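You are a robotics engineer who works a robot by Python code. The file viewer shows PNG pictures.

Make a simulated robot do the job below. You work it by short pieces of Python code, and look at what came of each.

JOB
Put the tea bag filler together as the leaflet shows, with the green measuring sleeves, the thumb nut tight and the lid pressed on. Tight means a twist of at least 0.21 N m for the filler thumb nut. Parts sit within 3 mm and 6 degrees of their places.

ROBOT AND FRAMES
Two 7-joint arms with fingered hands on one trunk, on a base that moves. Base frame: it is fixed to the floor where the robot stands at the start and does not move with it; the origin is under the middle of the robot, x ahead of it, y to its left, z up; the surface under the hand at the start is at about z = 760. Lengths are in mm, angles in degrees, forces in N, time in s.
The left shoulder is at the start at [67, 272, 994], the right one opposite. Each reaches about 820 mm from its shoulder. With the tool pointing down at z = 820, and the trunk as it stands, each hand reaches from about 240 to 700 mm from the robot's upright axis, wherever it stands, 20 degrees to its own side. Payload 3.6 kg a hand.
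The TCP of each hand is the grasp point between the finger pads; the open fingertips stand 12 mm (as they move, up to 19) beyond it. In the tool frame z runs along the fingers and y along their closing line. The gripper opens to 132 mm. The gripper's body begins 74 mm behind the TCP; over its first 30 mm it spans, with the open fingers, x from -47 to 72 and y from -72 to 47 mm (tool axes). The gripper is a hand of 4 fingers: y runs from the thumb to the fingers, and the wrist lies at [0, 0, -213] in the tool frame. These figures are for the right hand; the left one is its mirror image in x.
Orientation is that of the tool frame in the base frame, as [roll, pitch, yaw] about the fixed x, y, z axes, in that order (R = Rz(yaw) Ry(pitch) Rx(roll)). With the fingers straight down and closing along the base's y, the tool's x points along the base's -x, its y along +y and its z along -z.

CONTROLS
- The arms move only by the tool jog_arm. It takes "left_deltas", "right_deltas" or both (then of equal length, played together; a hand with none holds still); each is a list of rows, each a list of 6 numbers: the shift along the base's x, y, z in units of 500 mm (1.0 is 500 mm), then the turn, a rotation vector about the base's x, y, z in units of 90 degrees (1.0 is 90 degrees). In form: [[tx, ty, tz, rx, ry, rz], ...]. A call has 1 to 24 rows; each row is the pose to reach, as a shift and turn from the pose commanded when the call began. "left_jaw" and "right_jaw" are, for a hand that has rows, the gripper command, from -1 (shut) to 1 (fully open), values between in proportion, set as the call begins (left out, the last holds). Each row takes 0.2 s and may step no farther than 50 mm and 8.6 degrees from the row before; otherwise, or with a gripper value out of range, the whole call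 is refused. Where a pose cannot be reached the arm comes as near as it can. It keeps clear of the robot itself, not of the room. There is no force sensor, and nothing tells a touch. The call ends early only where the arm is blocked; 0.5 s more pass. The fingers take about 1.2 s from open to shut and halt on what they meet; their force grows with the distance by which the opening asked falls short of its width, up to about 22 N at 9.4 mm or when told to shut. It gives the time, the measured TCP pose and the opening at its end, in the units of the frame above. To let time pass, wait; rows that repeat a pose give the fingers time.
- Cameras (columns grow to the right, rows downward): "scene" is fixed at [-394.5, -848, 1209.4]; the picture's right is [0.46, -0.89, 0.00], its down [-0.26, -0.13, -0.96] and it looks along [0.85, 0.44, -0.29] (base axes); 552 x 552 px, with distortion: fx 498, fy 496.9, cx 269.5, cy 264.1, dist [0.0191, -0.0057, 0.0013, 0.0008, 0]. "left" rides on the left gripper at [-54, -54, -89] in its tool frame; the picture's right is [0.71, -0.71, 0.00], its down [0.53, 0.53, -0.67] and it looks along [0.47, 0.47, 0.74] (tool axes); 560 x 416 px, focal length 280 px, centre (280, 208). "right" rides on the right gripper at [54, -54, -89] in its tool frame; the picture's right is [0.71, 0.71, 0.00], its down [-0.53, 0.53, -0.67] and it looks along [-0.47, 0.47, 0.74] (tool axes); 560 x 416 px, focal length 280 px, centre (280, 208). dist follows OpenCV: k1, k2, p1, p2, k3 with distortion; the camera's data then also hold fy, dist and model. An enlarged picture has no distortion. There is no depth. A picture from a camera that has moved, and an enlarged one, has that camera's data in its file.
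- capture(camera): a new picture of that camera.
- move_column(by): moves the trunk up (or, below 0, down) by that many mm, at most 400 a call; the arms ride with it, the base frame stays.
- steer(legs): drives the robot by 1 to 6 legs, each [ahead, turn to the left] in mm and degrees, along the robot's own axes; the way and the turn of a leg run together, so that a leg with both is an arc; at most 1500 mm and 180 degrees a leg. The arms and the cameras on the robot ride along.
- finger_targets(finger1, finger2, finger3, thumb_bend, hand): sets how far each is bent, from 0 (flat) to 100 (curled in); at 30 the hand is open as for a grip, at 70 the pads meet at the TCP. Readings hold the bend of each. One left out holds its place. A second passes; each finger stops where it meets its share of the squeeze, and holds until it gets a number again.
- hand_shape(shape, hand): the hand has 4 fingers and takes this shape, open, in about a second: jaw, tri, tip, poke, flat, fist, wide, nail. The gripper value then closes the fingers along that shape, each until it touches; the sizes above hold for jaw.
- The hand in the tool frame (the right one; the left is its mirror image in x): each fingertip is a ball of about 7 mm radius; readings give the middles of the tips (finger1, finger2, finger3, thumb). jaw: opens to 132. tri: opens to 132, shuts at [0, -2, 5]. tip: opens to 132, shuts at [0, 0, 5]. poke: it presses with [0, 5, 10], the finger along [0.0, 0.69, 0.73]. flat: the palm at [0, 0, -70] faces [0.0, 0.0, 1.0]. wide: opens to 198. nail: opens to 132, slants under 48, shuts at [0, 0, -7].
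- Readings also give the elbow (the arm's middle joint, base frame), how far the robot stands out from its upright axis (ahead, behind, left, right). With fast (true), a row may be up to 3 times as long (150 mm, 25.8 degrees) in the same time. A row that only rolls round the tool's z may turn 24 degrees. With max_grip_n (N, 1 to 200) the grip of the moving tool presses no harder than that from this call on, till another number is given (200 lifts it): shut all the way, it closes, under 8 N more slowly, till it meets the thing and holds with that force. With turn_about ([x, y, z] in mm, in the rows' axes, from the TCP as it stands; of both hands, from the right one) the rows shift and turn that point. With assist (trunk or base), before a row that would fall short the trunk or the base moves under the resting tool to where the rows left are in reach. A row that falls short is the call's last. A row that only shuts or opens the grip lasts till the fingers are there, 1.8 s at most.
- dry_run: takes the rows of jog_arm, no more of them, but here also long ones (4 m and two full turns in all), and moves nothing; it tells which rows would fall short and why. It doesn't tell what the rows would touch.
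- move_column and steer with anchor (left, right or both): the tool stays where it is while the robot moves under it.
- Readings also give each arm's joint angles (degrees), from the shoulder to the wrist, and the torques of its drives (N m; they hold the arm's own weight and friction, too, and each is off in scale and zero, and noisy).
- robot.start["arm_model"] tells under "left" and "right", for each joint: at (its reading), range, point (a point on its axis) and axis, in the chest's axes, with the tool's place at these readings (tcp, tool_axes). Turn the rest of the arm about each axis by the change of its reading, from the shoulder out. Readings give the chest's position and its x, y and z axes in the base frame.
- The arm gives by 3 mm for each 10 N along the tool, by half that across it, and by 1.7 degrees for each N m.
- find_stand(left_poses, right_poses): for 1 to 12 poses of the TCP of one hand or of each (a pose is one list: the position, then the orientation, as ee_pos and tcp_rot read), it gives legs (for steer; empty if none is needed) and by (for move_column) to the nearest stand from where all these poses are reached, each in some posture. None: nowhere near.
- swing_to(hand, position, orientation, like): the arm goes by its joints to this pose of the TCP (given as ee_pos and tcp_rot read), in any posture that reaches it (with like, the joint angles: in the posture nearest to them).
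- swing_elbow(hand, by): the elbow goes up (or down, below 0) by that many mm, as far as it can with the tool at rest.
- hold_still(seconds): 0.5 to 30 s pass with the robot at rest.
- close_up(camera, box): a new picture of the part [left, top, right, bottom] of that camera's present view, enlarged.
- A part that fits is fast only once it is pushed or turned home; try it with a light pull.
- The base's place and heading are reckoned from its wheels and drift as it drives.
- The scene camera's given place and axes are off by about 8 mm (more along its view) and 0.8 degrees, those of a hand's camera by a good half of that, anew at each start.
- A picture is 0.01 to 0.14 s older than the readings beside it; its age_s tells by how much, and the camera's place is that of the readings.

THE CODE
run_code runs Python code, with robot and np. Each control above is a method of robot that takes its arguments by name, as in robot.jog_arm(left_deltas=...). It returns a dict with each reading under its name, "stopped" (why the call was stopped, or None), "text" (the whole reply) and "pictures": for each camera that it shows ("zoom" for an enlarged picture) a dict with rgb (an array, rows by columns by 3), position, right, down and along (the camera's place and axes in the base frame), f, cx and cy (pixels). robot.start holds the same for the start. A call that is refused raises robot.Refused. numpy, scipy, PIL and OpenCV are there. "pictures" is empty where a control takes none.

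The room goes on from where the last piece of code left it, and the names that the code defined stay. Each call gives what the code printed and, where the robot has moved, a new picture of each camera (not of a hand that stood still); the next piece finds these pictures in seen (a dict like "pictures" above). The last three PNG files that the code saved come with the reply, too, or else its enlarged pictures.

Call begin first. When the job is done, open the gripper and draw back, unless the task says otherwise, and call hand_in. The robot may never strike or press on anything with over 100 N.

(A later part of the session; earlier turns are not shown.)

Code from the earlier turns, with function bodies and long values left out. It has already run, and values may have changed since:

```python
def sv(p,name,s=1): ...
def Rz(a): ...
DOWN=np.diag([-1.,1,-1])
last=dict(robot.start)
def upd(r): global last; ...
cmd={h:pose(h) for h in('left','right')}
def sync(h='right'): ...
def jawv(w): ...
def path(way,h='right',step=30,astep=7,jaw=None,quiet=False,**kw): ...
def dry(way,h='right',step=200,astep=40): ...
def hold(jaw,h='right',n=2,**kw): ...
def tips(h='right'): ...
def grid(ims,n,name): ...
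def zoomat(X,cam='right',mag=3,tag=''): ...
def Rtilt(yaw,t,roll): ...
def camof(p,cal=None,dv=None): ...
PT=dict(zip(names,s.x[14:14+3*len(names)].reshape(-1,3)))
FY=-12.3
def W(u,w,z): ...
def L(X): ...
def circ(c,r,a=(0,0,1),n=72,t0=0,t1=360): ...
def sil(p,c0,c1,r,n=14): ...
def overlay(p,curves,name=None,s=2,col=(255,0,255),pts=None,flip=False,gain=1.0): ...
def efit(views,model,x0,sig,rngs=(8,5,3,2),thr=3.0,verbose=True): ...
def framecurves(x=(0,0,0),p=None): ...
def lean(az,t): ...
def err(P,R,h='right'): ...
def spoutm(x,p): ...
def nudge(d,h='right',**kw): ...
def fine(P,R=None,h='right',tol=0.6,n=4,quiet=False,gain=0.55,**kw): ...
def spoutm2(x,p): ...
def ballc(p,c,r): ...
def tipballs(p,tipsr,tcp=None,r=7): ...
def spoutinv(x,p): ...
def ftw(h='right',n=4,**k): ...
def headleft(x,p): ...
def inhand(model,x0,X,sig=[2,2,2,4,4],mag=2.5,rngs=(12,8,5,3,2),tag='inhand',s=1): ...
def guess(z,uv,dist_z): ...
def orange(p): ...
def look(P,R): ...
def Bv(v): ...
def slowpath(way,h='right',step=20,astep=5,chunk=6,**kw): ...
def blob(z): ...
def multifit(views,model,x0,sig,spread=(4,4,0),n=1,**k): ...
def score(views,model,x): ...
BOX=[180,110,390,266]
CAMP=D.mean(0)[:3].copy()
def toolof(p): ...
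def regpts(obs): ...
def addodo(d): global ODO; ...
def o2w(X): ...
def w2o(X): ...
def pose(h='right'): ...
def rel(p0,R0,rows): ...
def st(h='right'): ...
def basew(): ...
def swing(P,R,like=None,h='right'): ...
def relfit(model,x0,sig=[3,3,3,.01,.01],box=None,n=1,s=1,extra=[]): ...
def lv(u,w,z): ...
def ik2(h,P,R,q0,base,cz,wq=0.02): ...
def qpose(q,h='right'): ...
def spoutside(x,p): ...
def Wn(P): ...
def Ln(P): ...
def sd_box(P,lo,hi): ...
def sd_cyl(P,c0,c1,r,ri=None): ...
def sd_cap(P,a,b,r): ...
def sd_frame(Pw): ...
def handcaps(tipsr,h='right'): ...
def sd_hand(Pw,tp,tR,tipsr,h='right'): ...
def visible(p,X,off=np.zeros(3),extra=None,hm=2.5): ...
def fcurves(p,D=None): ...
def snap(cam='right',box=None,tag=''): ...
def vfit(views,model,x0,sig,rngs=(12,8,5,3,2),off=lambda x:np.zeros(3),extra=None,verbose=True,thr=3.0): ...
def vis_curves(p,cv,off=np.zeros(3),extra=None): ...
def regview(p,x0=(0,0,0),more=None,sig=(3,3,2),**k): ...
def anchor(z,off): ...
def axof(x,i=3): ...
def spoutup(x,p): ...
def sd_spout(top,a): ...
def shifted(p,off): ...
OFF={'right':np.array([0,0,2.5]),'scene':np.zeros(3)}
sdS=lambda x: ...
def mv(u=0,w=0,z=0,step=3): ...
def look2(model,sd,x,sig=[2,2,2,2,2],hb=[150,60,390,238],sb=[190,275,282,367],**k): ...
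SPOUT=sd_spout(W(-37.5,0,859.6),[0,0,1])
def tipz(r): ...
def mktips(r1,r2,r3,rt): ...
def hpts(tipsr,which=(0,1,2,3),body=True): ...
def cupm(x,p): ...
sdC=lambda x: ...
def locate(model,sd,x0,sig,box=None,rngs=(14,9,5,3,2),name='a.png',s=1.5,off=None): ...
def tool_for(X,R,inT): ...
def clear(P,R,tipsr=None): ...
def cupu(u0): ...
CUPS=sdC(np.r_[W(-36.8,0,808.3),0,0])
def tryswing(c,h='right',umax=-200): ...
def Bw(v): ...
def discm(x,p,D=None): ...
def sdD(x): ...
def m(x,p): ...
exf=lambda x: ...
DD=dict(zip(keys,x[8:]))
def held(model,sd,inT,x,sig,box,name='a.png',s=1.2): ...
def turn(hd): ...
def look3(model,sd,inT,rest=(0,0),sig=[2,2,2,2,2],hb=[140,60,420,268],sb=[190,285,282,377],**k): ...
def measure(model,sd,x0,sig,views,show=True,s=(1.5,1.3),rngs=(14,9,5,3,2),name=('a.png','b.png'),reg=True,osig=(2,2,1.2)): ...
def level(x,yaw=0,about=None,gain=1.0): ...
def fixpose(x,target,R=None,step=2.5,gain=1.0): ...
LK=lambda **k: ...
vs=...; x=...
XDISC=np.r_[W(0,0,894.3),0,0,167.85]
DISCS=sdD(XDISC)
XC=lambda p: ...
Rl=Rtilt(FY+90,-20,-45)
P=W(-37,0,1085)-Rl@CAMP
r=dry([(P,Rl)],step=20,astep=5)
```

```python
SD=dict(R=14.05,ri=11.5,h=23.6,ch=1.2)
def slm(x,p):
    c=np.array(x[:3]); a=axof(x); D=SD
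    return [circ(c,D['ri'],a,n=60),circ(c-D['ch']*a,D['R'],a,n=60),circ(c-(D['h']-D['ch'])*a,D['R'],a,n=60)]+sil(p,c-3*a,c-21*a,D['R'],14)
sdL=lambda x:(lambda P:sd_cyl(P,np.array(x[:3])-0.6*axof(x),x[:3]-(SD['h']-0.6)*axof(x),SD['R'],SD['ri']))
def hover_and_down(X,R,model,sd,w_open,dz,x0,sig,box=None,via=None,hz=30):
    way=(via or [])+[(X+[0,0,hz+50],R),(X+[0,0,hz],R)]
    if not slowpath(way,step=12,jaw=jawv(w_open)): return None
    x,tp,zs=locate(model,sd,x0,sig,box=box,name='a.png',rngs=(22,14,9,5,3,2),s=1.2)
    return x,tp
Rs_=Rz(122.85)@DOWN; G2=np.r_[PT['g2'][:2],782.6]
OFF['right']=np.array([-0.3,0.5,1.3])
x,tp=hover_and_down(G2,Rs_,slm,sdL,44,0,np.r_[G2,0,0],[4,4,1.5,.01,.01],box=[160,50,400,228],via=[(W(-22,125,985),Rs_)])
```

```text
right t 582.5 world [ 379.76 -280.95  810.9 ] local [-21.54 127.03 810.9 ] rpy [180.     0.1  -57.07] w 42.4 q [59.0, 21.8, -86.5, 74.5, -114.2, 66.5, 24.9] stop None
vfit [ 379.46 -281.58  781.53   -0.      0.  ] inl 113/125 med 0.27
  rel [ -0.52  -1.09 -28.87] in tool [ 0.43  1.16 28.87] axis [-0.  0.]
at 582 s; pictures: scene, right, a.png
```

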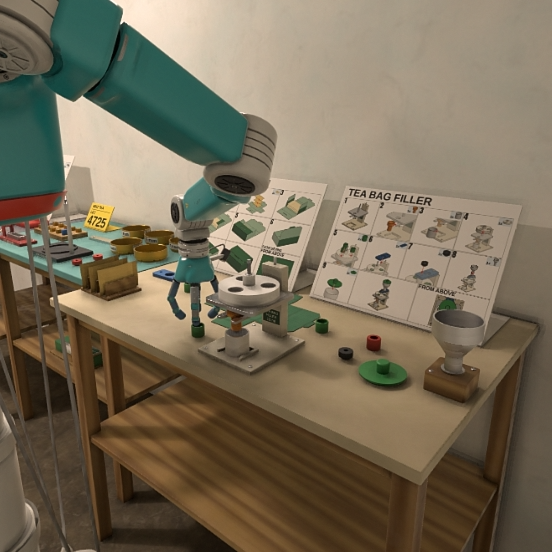

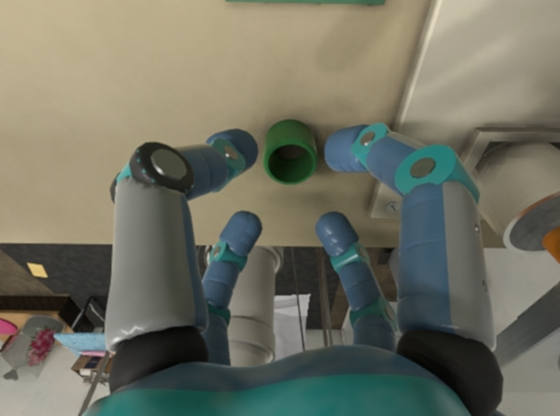

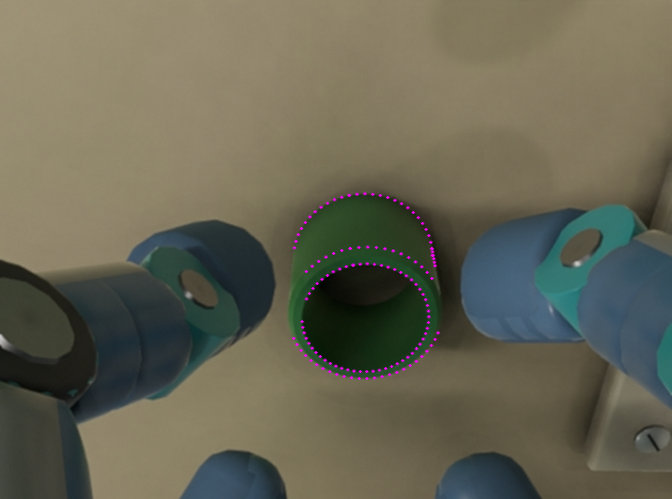

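```python
def grab(model,sd,x,tp,topz,w,sigl,sigh,box=BOX,lift=5,bias=(0,0)):
    R=cmd['right'][1]; b=R@np.array([bias[0],bias[1],0])
    d=x[:3]-b-R@np.array([0,0,topz])-tp; nudge(d*[1,1,0]+[0,0,d[2]+6],step=6); 
    x,tp,zs=locate(model,sd,x,sigl,box=box,name=None); d=x[:3]-b-R@np.array([0,0,topz])-tp; nudge(d,step=2)
    x,it,zs=held(model,sd,np.array([0,0,topz]),x,sigl,box,name=None)
    if np.hypot(*(it[:2]-bias))>0.9: nudge(R@np.r_[it[:2]-bias,0]*0.8)
    hold(jawv(w)); upd(robot.hold_still(seconds=0.5)); tips()
    x,it,zs=held(model,sd,np.array([0,0,topz]),x,sigh,box,name=None); a=overlay(zs,vis_curves(zs,model(x,zs),extra=[sd(x)]),s=1)
    nudge([0,0,lift],step=2); P0=cmd['right'][0].copy()
    path([(P0+[5,0,3],R),(P0+[0,5,0],R),(P0+[0,-3,6],R),(P0,R)],step=30,quiet=True); upd(robot.hold_still(seconds=2.5)); tips()
    x,it,zs=held(model,sd,it,x,sigh,box,name=None); grid([a,overlay(zs,vis_curves(zs,model(x,zs),extra=[sd(x)]),s=1)],2,'a.png')
    return x,it
x,IT=grab(slm,sdL,x,tp,-3.5,24,[3,3,1.5,.01,.01],[2,2,2,4,4])
```

```text
vfit [ 378.36 -282.68  780.74   -0.      0.  ] inl 127/138 med 0.26
  rel [ 0.8  -0.56 -1.66] in tool [ 0.96 -0.17  1.66] axis [-0.  0.]
vfit [ 379.13 -282.48  782.4    -0.      0.  ] inl 147/162 med 0.38
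  in tool [-0.27 -0.   -3.82] axis in tool [-0.03 -0.14] axis local [-0.  0.]
jaw w 25.7 bend [63.0, 63.0, 63.0, 62.0] tips [[18.8, 0.7, 5.5], [-0.3, 19.8, 6.0], [-18.5, 0.2, 4.9], [-0.4, -17.8, 3.9]]
vfit [ 377.92 -283.52  783.02    0.47   -0.68] inl 103/117 med 0.26
  in tool [-0.23  1.59 -4.36] axis in tool [ 0.82 -0.16] axis local [ 0.61 -0.56]
jaw w 26.1 bend [63.0, 63.0, 63.0, 62.0] tips [[18.3, 0.2, 5.2], [-0.3, 19.8, 6.0], [-18.5, 0.2, 4.9], [-0.4, -17.8, 3.9]]
vfit [ 377.68 -284.4   787.67   -0.7    -0.07] inl 101/117 med 0.24
  in tool [-0.44  1.86 -4.7 ] axis in tool [-0.34  0.71] axis local [-0.67 -0.21]
at 591 s; pictures: scene, right, a.png
```

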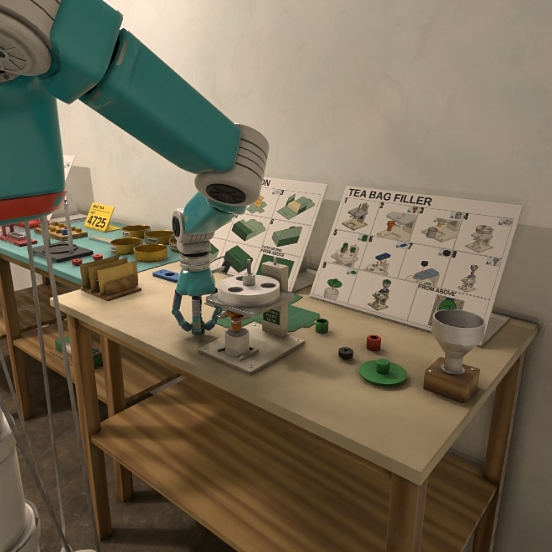

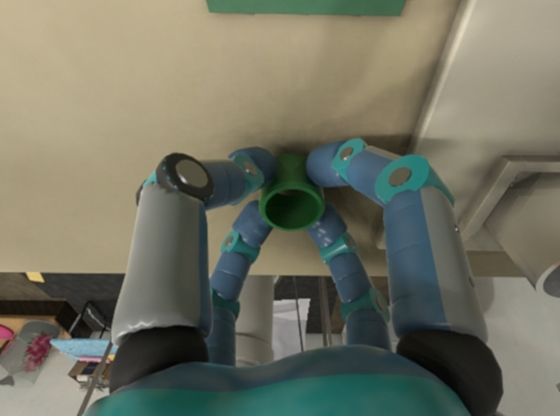

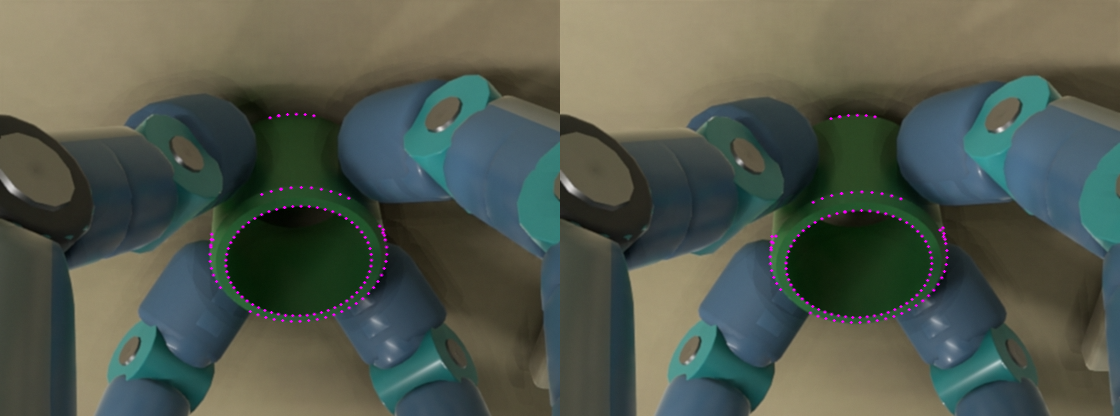

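```python
def holepos(k): t=np.radians(XDISC[5]+120*k); return XDISC[:3]+DD['ring']*np.array([np.cos(t),np.sin(t),0])
def carry(target_top,R,IT,zsafe=985,step=12):
    P=np.array(target_top)-R@IT; c=cmd['right'][0]
    return slowpath([(np.r_[c[:2],zsafe],cmd['right'][1]),(np.r_[P[:2],zsafe],R),(P+[0,0,12],R),(P,R)],step=step)
H=holepos(2); print(L(H)); Rh=Rz(92.85)@DOWN
carry(H+[0,0,23.6+5],Rh,IT); tips()
LS=lambda **k:look3(slm,sdL,IT,sig=[2,2,2,3,3],hb=[130,50,450,288],sb=[205,240,297,332],s=(1.5,1.3),**k)
x,vs=LS()
```

```text
[ 18.42  32.09 894.3 ]
right t 600.3 world [ 399.72 -382.14  915.9 ] local [ 19.51  32.41 915.9 ] rpy [180.     0.2  -86.97] w 26.6 q [62.8, 40.9, -77.1, 88.6, -106.5, 75.2, 46.4] stop None
jaw w 26.6 bend [63.0, 63.0, 64.0, 62.0] tips [[18.6, 0.0, 4.4], [-0.8, 18.2, 4.9], [-18.1, 0.0, 5.3], [0.1, -17.8, 3.7]]
part local [ 19.    32.54 920.16] axis [-0.35  0.51] rest [] inl 224/252 off [-0.9   0.9   0.68]
   tool local [ 20.49  32.45 915.04] part in tool [-0.49  1.42 -5.12]
at 600 s; pictures: scene, right, a.png, b.png
```

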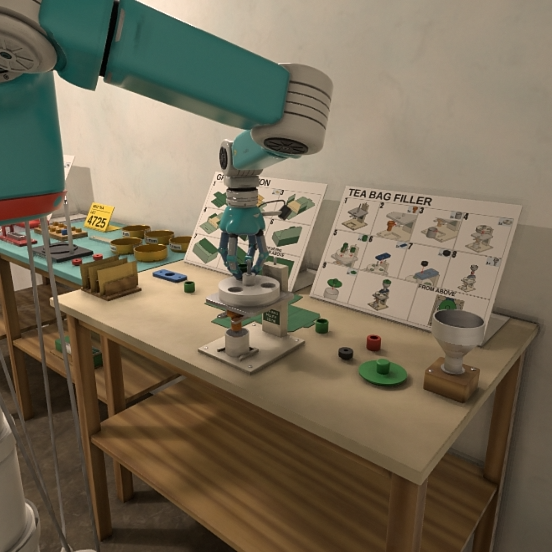

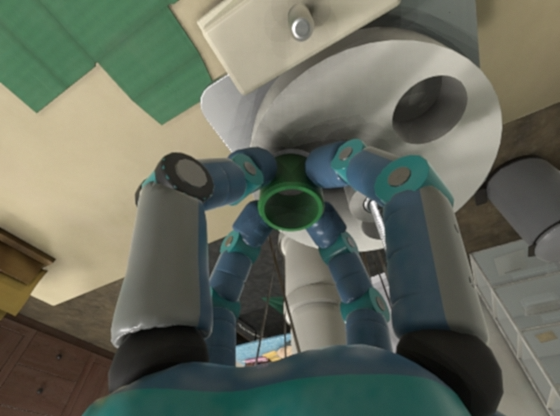

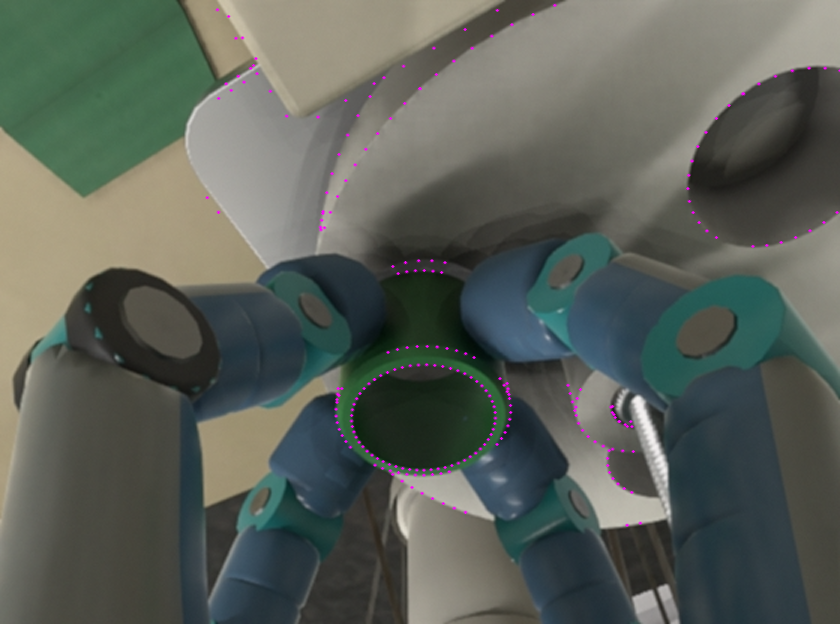

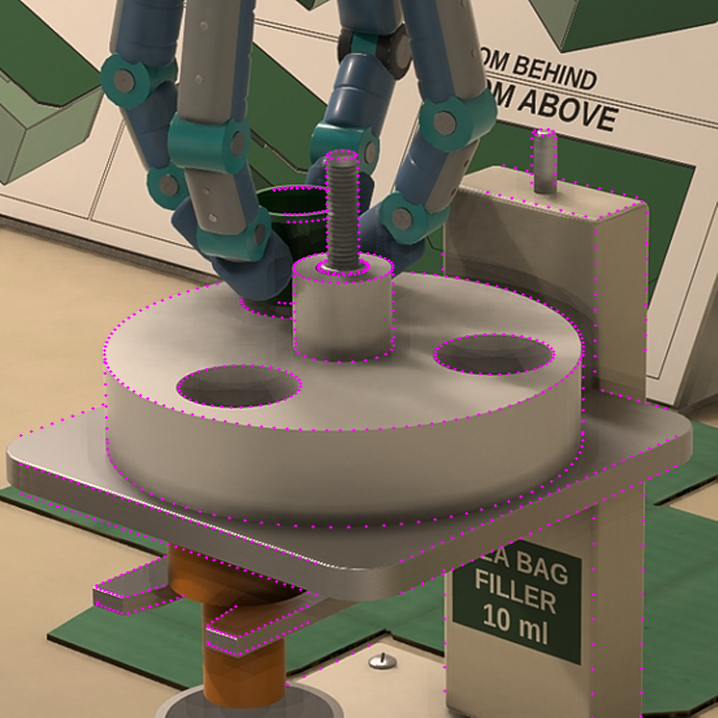

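```python
def bottom(x,h): return x[:3]-h*axof(x)
def centre(x,H,h,gain=0.9):
    d=(H-bottom(x,h))*[1,1,0]; print('   lateral',Rz(-FY)@d); 
    if np.linalg.norm(d)>0.25: nudge(d*gain)
    return np.linalg.norm(d)
IT=np.array([-0.49,1.42,-5.1])
centre(x,H,23.6); x,vs=LS(show=False); centre(x,H,23.6,0.6)
mv(z=913.3-x[2],step=1); x,vs=LS(); tips()
```

```text
lateral [-0.73 -0.24  0.  ]
part local [ 18.4   32.96 920.46] axis [-0.28  0.66] rest [] inl 218/252 off [-0.92  0.94  0.72]
   tool local [ 19.95  32.85 915.4 ] part in tool [-0.53  1.47 -5.05]
   lateral [-0.1  -0.59  0.  ]
part local [ 18.16  32.58 913.61] axis [-0.95 -0.58] rest [] inl 215/236 off [-0.6   1.16  0.93]
   tool local [ 19.69  32.57 908.54] part in tool [-0.43  1.47 -5.06]
jaw w 26.6 bend [63.0, 63.0, 64.0, 62.0] tips [[18.6, 0.0, 4.4], [-0.8, 18.2, 4.9], [-18.1, 0.0, 5.3], [0.1, -17.8, 3.7]]
at 603 s; pictures: scene, right, a.png, b.png
```

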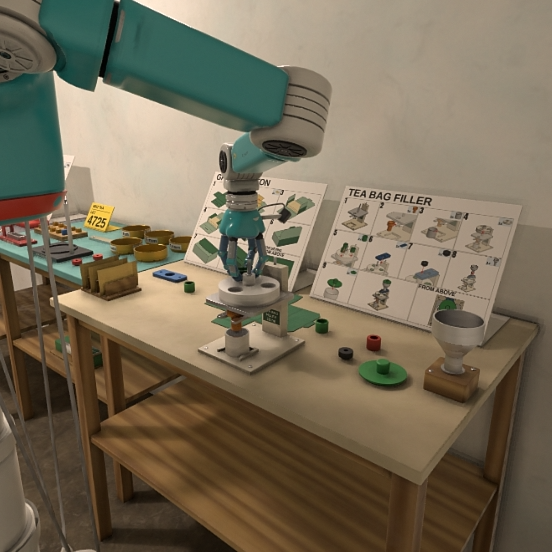

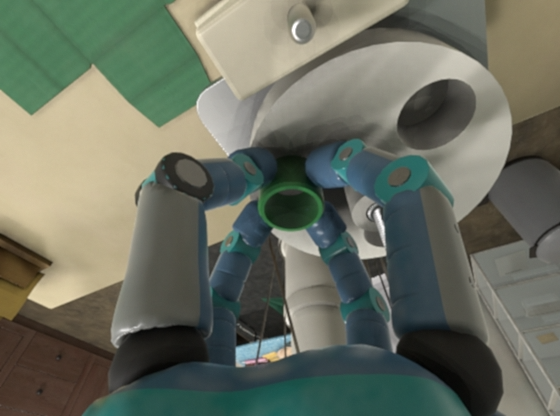

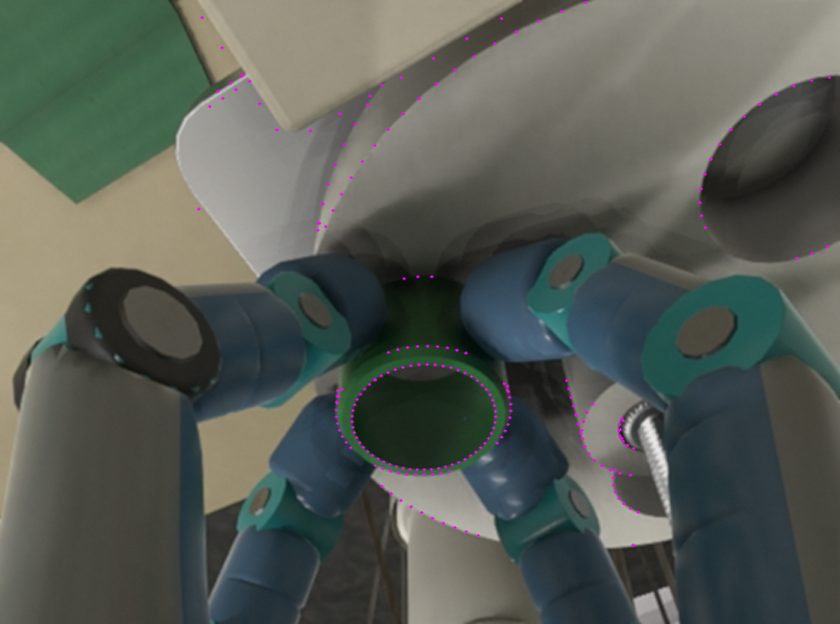

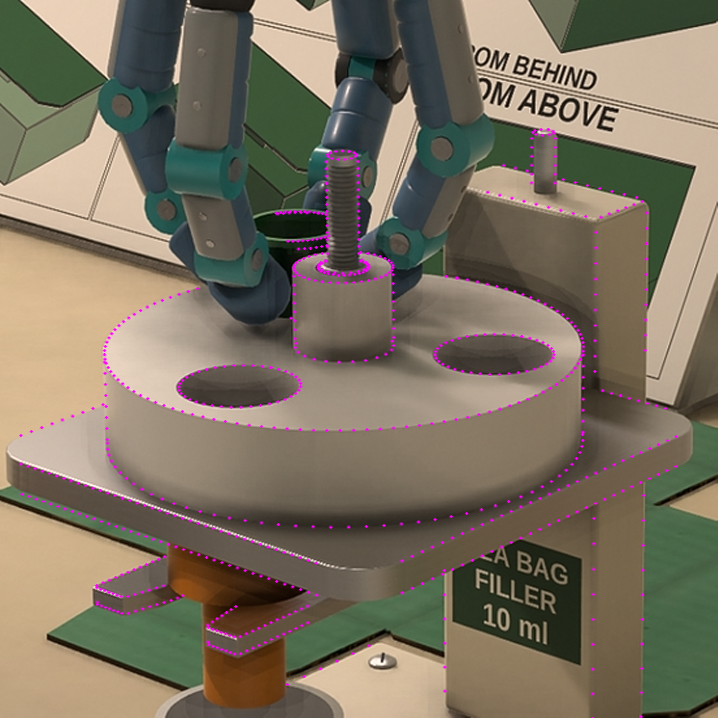

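```python
mv(z=0.5); hold(jawv(33)); upd(robot.hold_still(seconds=0.5)); mv(z=25,step=5)
sv(snap('right',[130,30,450,268]),'a.png',1.3); sv(snap('scene',[205,240,297,332]),'b.png',1.2)
```

```text
at 606 s; pictures: scene, right, a.png, b.png
```

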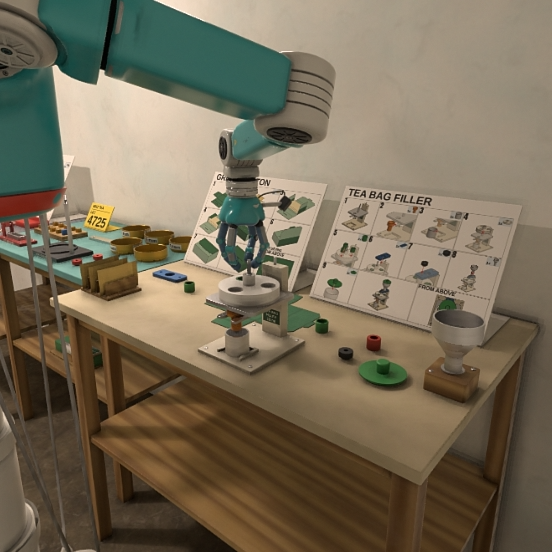

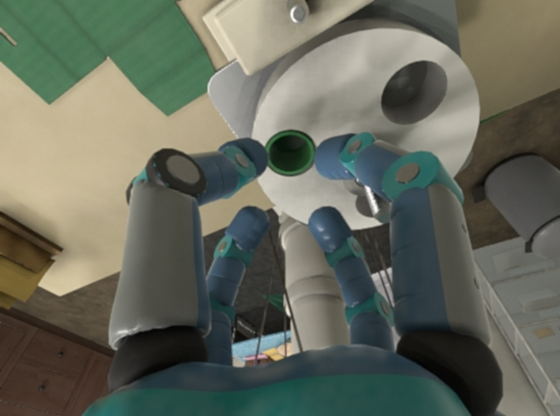

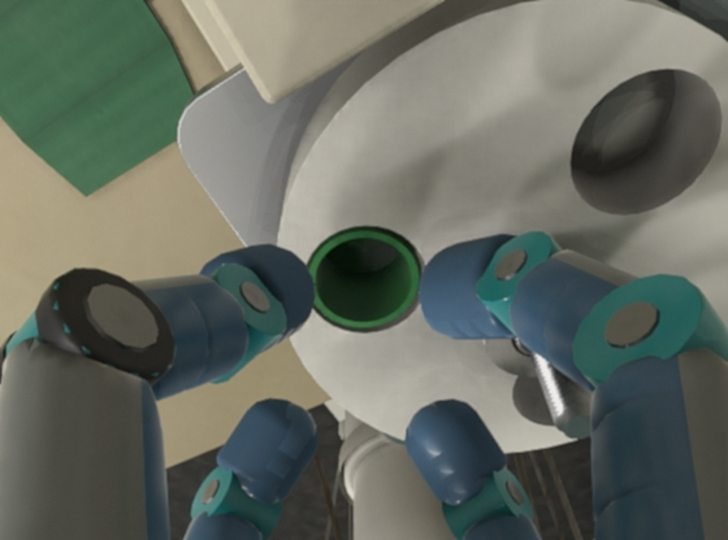

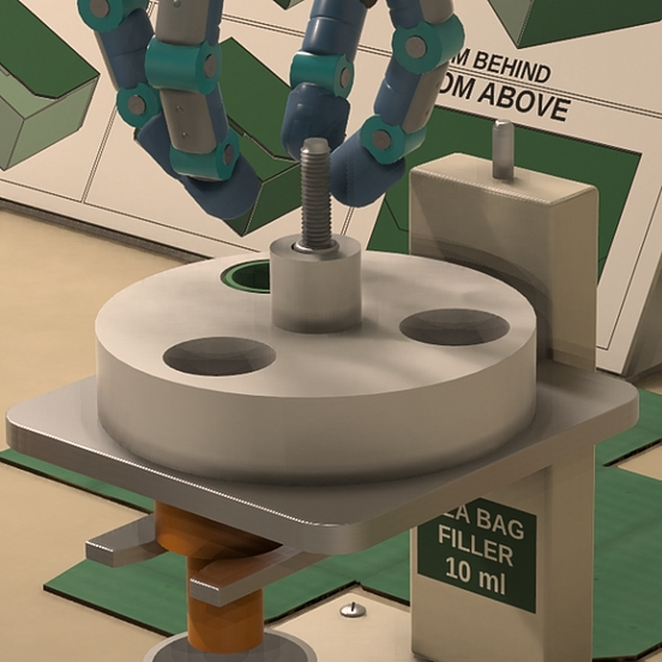

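```python
def resync():
    upd(robot.hold_still(seconds=0.5)); P,R=pose(); cmd['right']=(P-OFF['right'],R); sync('left')
def column(by,anchor='right'):
    k=dict(anchor=anchor) if anchor else {}
    r=upd(robot.move_column(by=by,**k)); print('column',r['stopped'],last['chest position']); resync()
mv(z=50,step=12); slowpath([(W(80,-70,1000),Rz(80)@DOWN)],step=12)
column(-110); st()
G1=np.r_[PT['g1'][:2],782.6]; Rs_=Rz(77.85)@DOWN
r=dry([(G1+[0,0,200],Rs_),(G1+[0,0,-4],Rs_)],step=30)
if 'every row' in r['text']:
    x,tp=hover_and_down(G1,Rs_,slm,sdL,44,0,np.r_[G1,0,0],[4,4,1.5,.01,.01],box=[160,50,400,228],via=[(G1+[0,0,200],Rs_)]); print(last['right_elbow'])
```

```text
right t 610.5 world [ 436.09 -494.82  998.3 ] local [ 79.05 -69.93 998.3 ] rpy [ 179.9     0.1  -100.07] w 32.4 q [67.2, 52.1, -71.3, 81.4, -96.4, 80.2, 40.8] stop None
column None [-17.8, -114.4, 1190.5]
right t 613.2 world [ 435.69 -492.92  998.  ] local [ 78.25 -68.16 998.  ] rpy [ 179.9     0.1  -100.07] w 32.4 q [77.0, 57.7, -67.5, 86.1, -89.1, 90.5, 42.5] stop None
every row is in reach
right fingertips at the last pose, as now bent (base frame): [[507.0, -531.0, 775.0], [489.0, -504.0, 775.0], [517.0, -486.0, 775.0], [534.0, -513.0, 774.0]]
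right t 619.0 world [ 517.49 -503.77  814.  ] local [160.49 -61.34 814.  ] rpy [-179.9     0.2  -102.17] w 42.7 q [69.2, 30.1, -73.3, 38.1, -95.7, 73.5, 21.1] stop None
vfit [ 516.65 -504.77  781.37   -0.      0.  ] inl 138/143 med 0.26
  rel [ -0.89  -0.33 -31.34] in tool [ 0.42  0.93 31.34] axis [-0.  0.]
[232.7, -521.8, 1111.0]
at 619 s; pictures: scene, right, left, a.png
```

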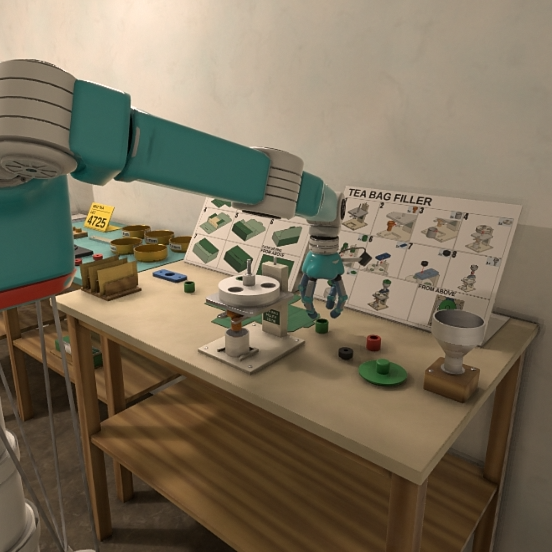

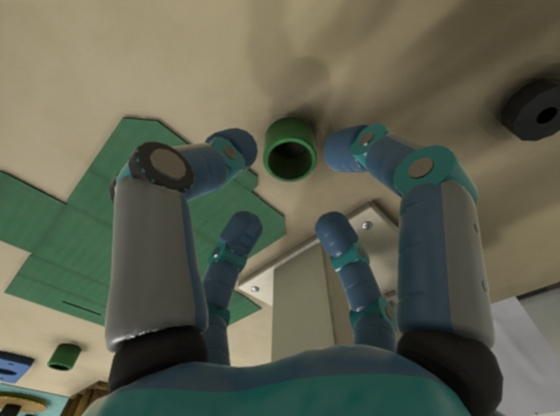

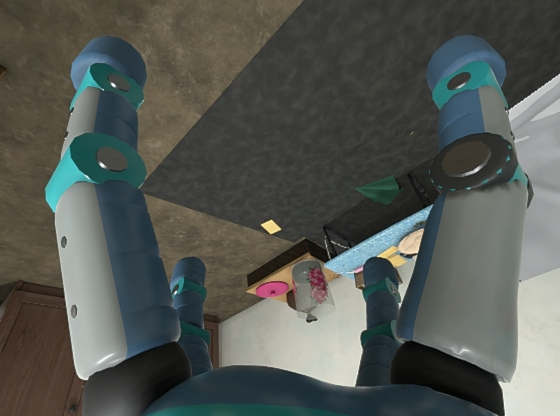

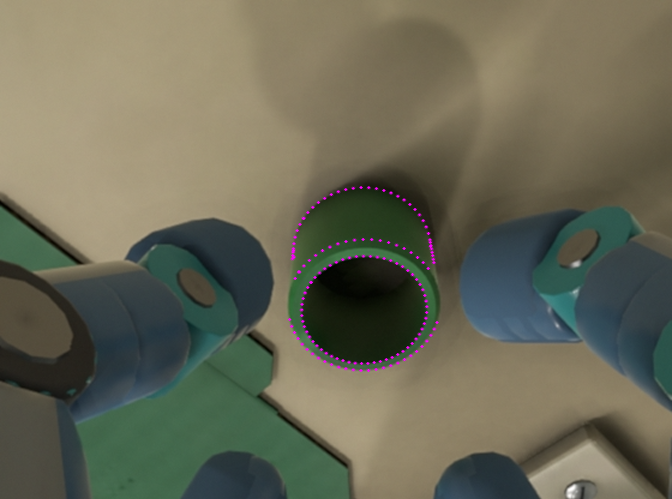

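```python
x,IT=grab(slm,sdL,x,tp,-2.8,24,[3,3,1.5,.01,.01],[2,2,2,4,4],bias=(0,0.8))
if last['right_width']>24.8 and abs(IT[2]+3.5)<2 and np.hypot(*x[3:5])<3:
    H=holepos(1); print(L(H)); Rh=Rz(62.85)@DOWN
    carry(H+[0,0,23.6+5],Rh,IT,zsafe=980); tips()
    x,vs=LS()
```

```text
vfit [ 516.23 -505.92  781.66    0.      0.  ] inl 127/153 med 0.25
  rel [-0.16 -0.02 -2.57] in tool [0.03 0.15 2.57] axis [0. 0.]
vfit [ 517.3  -503.81  782.      0.      0.  ] inl 142/170 med 0.45
  in tool [-1.17  2.13 -3.  ] axis in tool [-0.1  -0.15] axis local [0. 0.]
jaw w 25.7 bend [64.0, 64.0, 64.0, 62.0] tips [[17.7, 0.0, 5.9], [0.4, 17.2, 3.1], [-18.0, -0.2, 4.7], [-0.1, -18.5, 5.9]]
vfit [ 517.46 -505.19  785.4    -0.5     0.27] inl 32/52 med 0.75
  in tool [ 1.11 -0.79 -6.03] axis in tool [-0.23  0.5 ] axis local [-0.54  0.15]
jaw w 26.5 bend [63.0, 63.0, 63.0, 62.0] tips [[18.2, -0.2, 5.2], [0.4, 17.2, 3.1], [-18.7, 0.1, 4.2], [-0.1, -18.5, 5.9]]
vfit [ 519.03 -506.61  793.42   -3.51   -0.79] inl 64/83 med 0.40
  in tool [ 2.36 -1.27 -8.45] axis in tool [1.35 3.13] axis local [-3.25 -1.51]
at 628 s; pictures: scene, right, a.png
```

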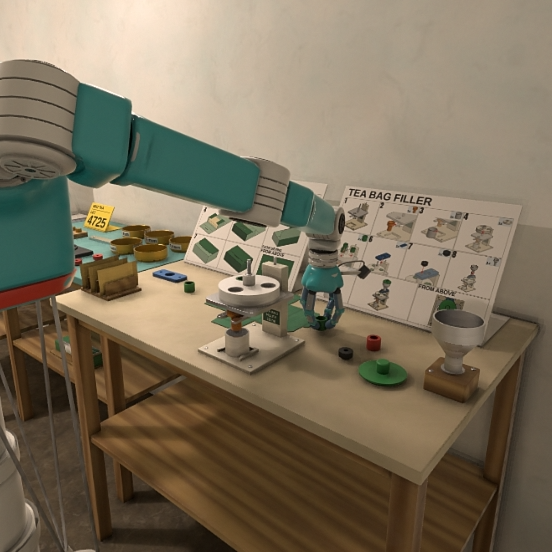

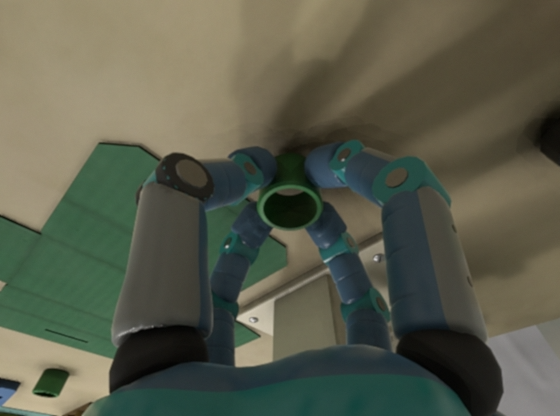

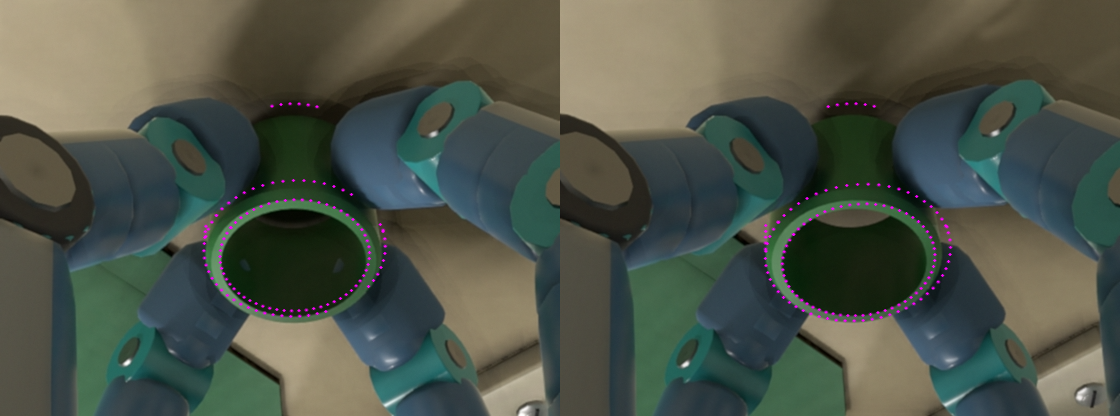

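```python
st()
```

```text
right t 628.2 world [ 516.19 -503.67  785.6 ] local [159.2  -61.52 785.6 ] rpy [-179.9     0.1  -102.27] w 26.5 q [68.1, 25.0, -73.5, 28.7, -95.3, 70.8, 16.4] stop None
at 628 s; pictures: none, as the robot has not moved
```

```python
print(IT)
z=snap('right',[130,50,450,288]); zs=shifted(z,OFF['right']); tp,tR=toolof(zs)
res=[]
for dz in (-6,-4.2,-2):
    x0=np.r_[tp+tR@np.array([-0.4,1.0,dz]),0,0]
    x=vfit([zs],slm,x0,[2,2,2,3,3],extra=lambda x:[sdL(x)],rngs=(9,5,3,2)); it=tR.T@(x[:3]-tp); print(it,x[3:]); res.append(x)
overlay(zs,vis_curves(zs,slm(res[1],zs),extra=[sdL(res[1])]),'a.png',s=1.5)
```

```text
[ 2.36 -1.27 -8.45]
vfit [ 516.89 -502.38  788.65    0.65    0.53] inl 86/95 med 0.35
[-1.31  1.71 -3.67] [0.65 0.53]
vfit [ 516.88 -502.37  788.64    0.42    0.45] inl 82/91 med 0.31
[-1.32  1.73 -3.67] [0.42 0.45]
vfit [ 517.95 -503.38  789.19    4.37   -1.8 ] inl 64/75 med 0.39
[-0.56  0.47 -4.22] [ 4.37 -1.8 ]
at 628 s; pictures: a.png
```

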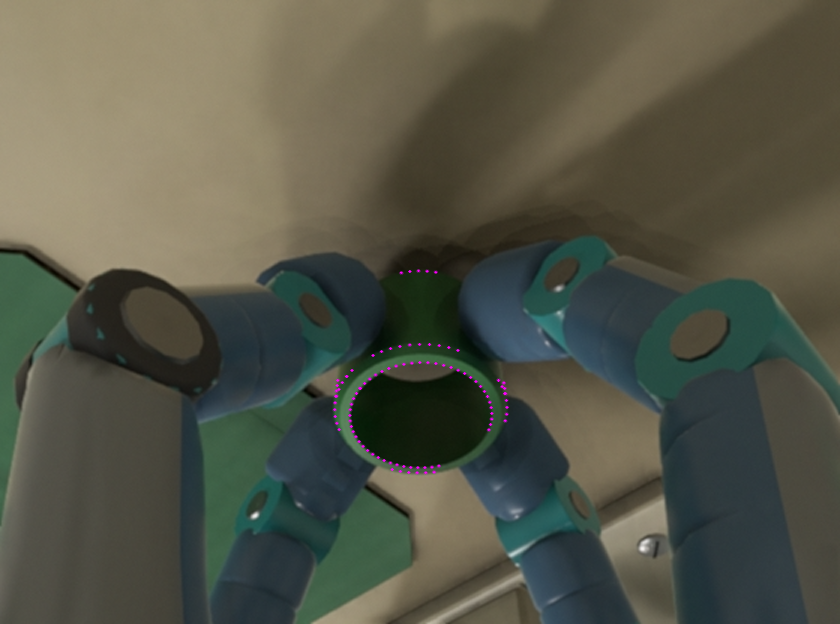

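```python
IT=np.array([-0.9,1.3,-3.9]); H=holepos(1); print(H,L(H)); Rh=Rz(62.85)@DOWN
ok=carry(H+[0,0,23.6+6],Rh,IT,zsafe=980); st(); print(ok)
x,vs=LS()
```

```text
[ 385.09 -444.87  894.3 ] [ 18.58 -31.99 894.3 ]
right t 638.0 world [ 386.36 -445.55  920.5 ] local [ 19.97 -32.39 920.5 ] rpy [-180.      0.1  -116.97] w 26.4 q [69.6, 57.5, -71.2, 101.1, -95.9, 82.7, 73.0] stop None
right t 638.0 world [ 386.36 -445.55  920.5 ] local [ 19.97 -32.39 920.5 ] rpy [-180.      0.1  -116.97] w 26.4 q [69.6, 57.5, -71.2, 101.1, -95.9, 82.7, 73.0] stop None
True
part local [ 20.03 -32.48 923.76] axis [-0.16  0.53] rest [] inl 304/390 off [-0.78  0.42  1.7 ]
   tool local [ 20.99 -33.48 919.35] part in tool [-0.73  1.18 -4.41]
at 638 s; pictures: scene, right, a.png, b.png
```

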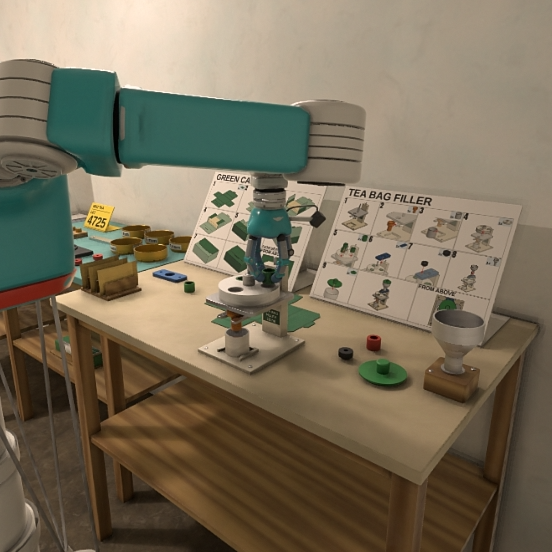

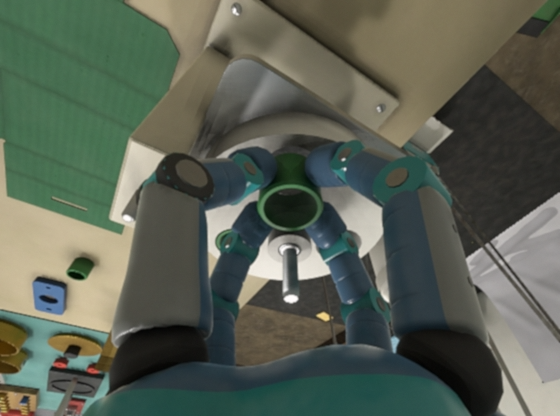

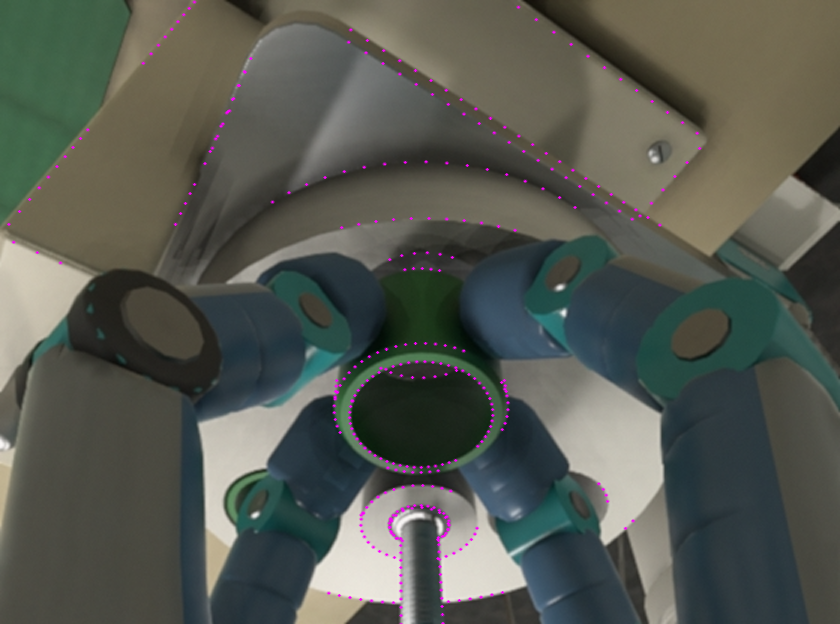

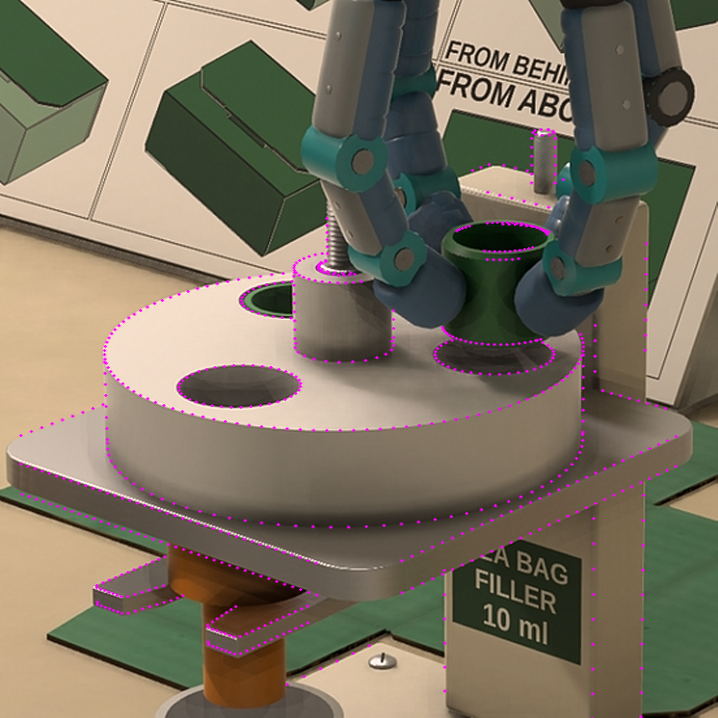

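```python
IT=np.array([-0.73,1.18,-4.4])
centre(x,H,23.6); mv(z=-3); x,vs=LS(); centre(x,H,23.6)
```

```text
lateral [-1.51  0.7   0.  ]
part local [ 18.54 -31.26 921.11] axis [0.19 0.3 ] rest [] inl 320/392 off [-0.73  1.52  0.99]
   tool local [ 19.49 -32.42 916.68] part in tool [-0.89  1.21 -4.43]
   lateral [ 0.12 -0.61  0.  ]
at 640 s; pictures: scene, a.png, b.png
```

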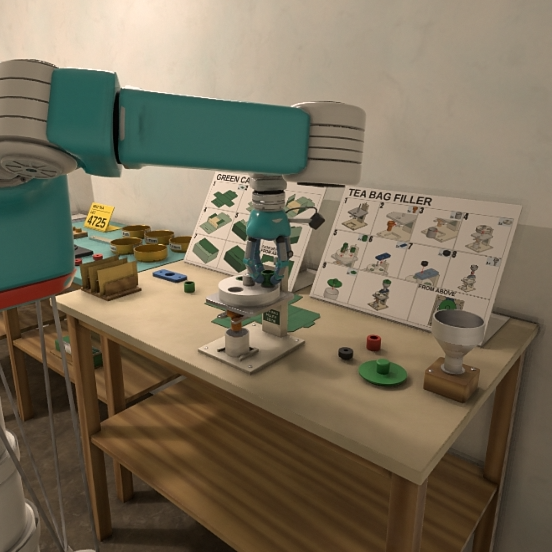

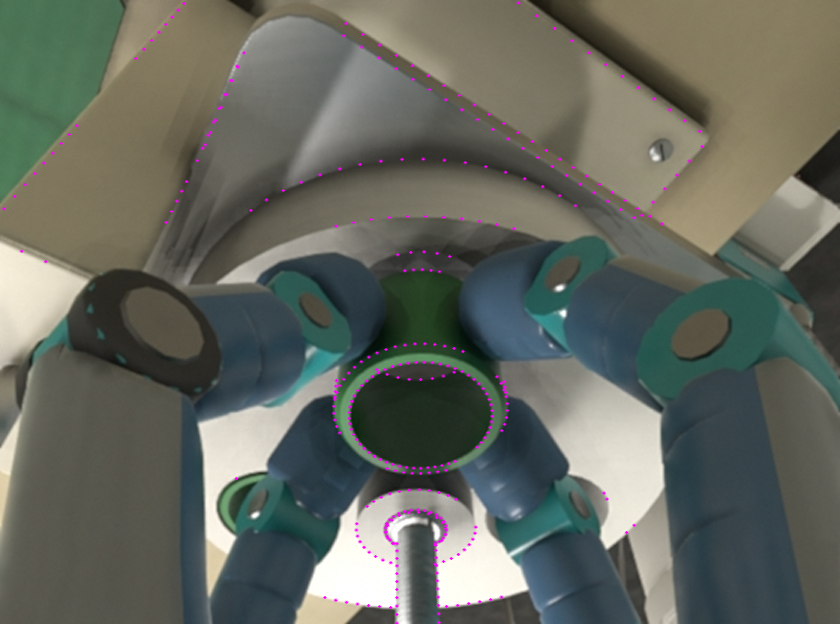

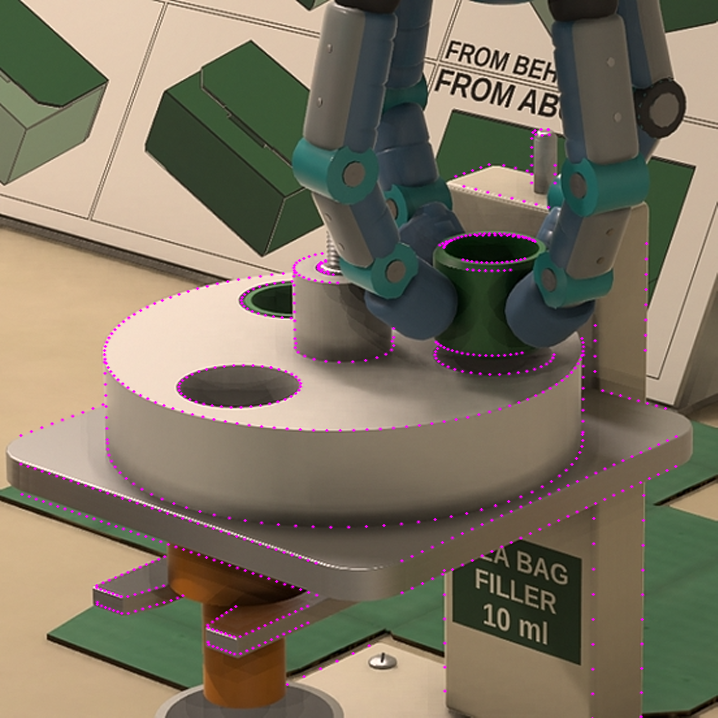

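```python
mv(z=913.5-x[2],step=1); x,vs=LS()
```

```text
part local [ 18.26 -32.49 913.16] axis [-0.14  0.14] rest [] inl 263/324 off [-0.77  0.96  2.5 ]
   tool local [ 19.29 -33.66 908.93] part in tool [-0.88  1.29 -4.22]
at 642 s; pictures: scene, right, a.png, b.png
```

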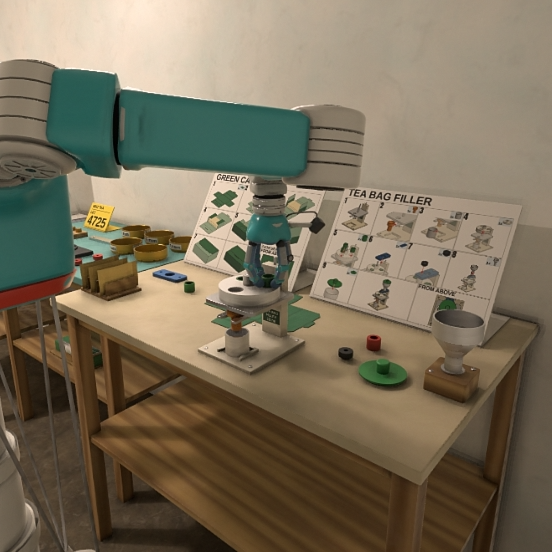

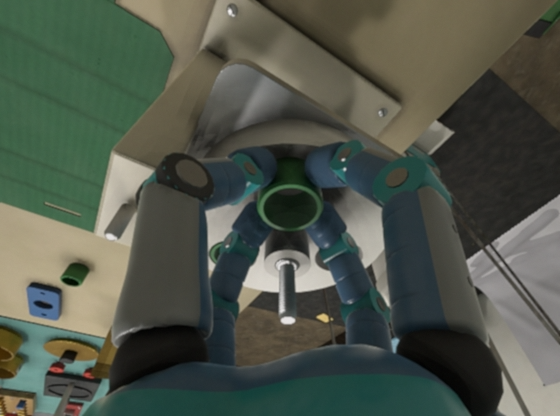

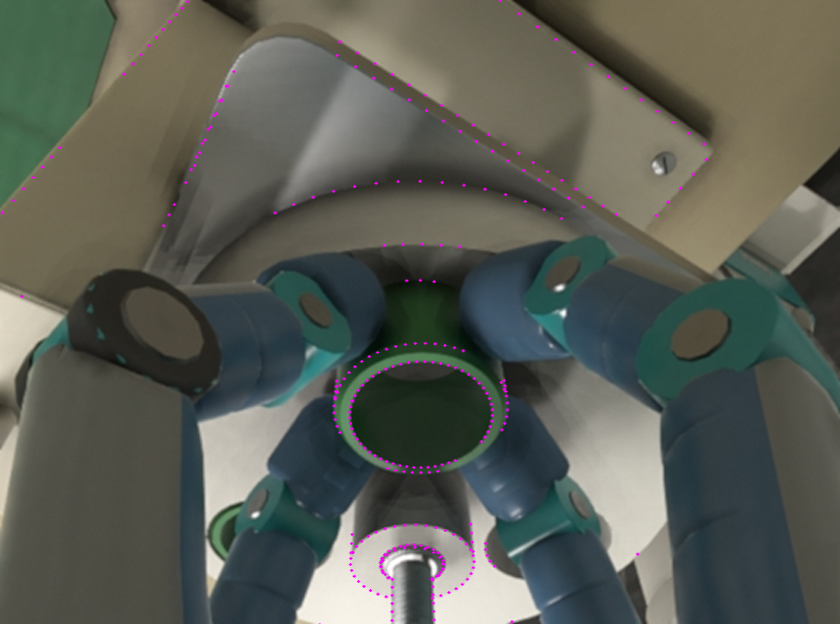

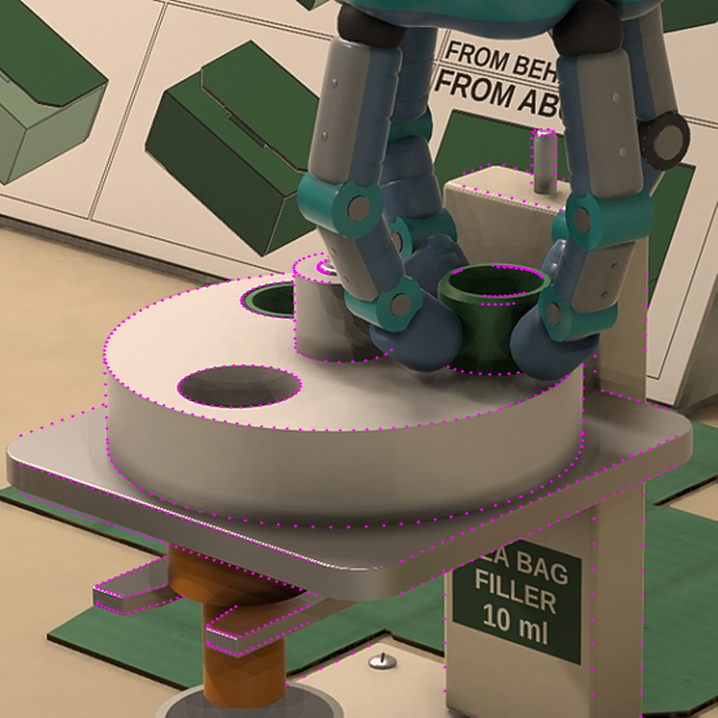

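```python
mv(z=.5); hold(jawv(33)); upd(robot.hold_still(seconds=1)); 
z=snap('scene',[205,240,297,332]); sv(z,'a.png',1.2)
```

```text
at 645 s; pictures: scene, right, a.png
```

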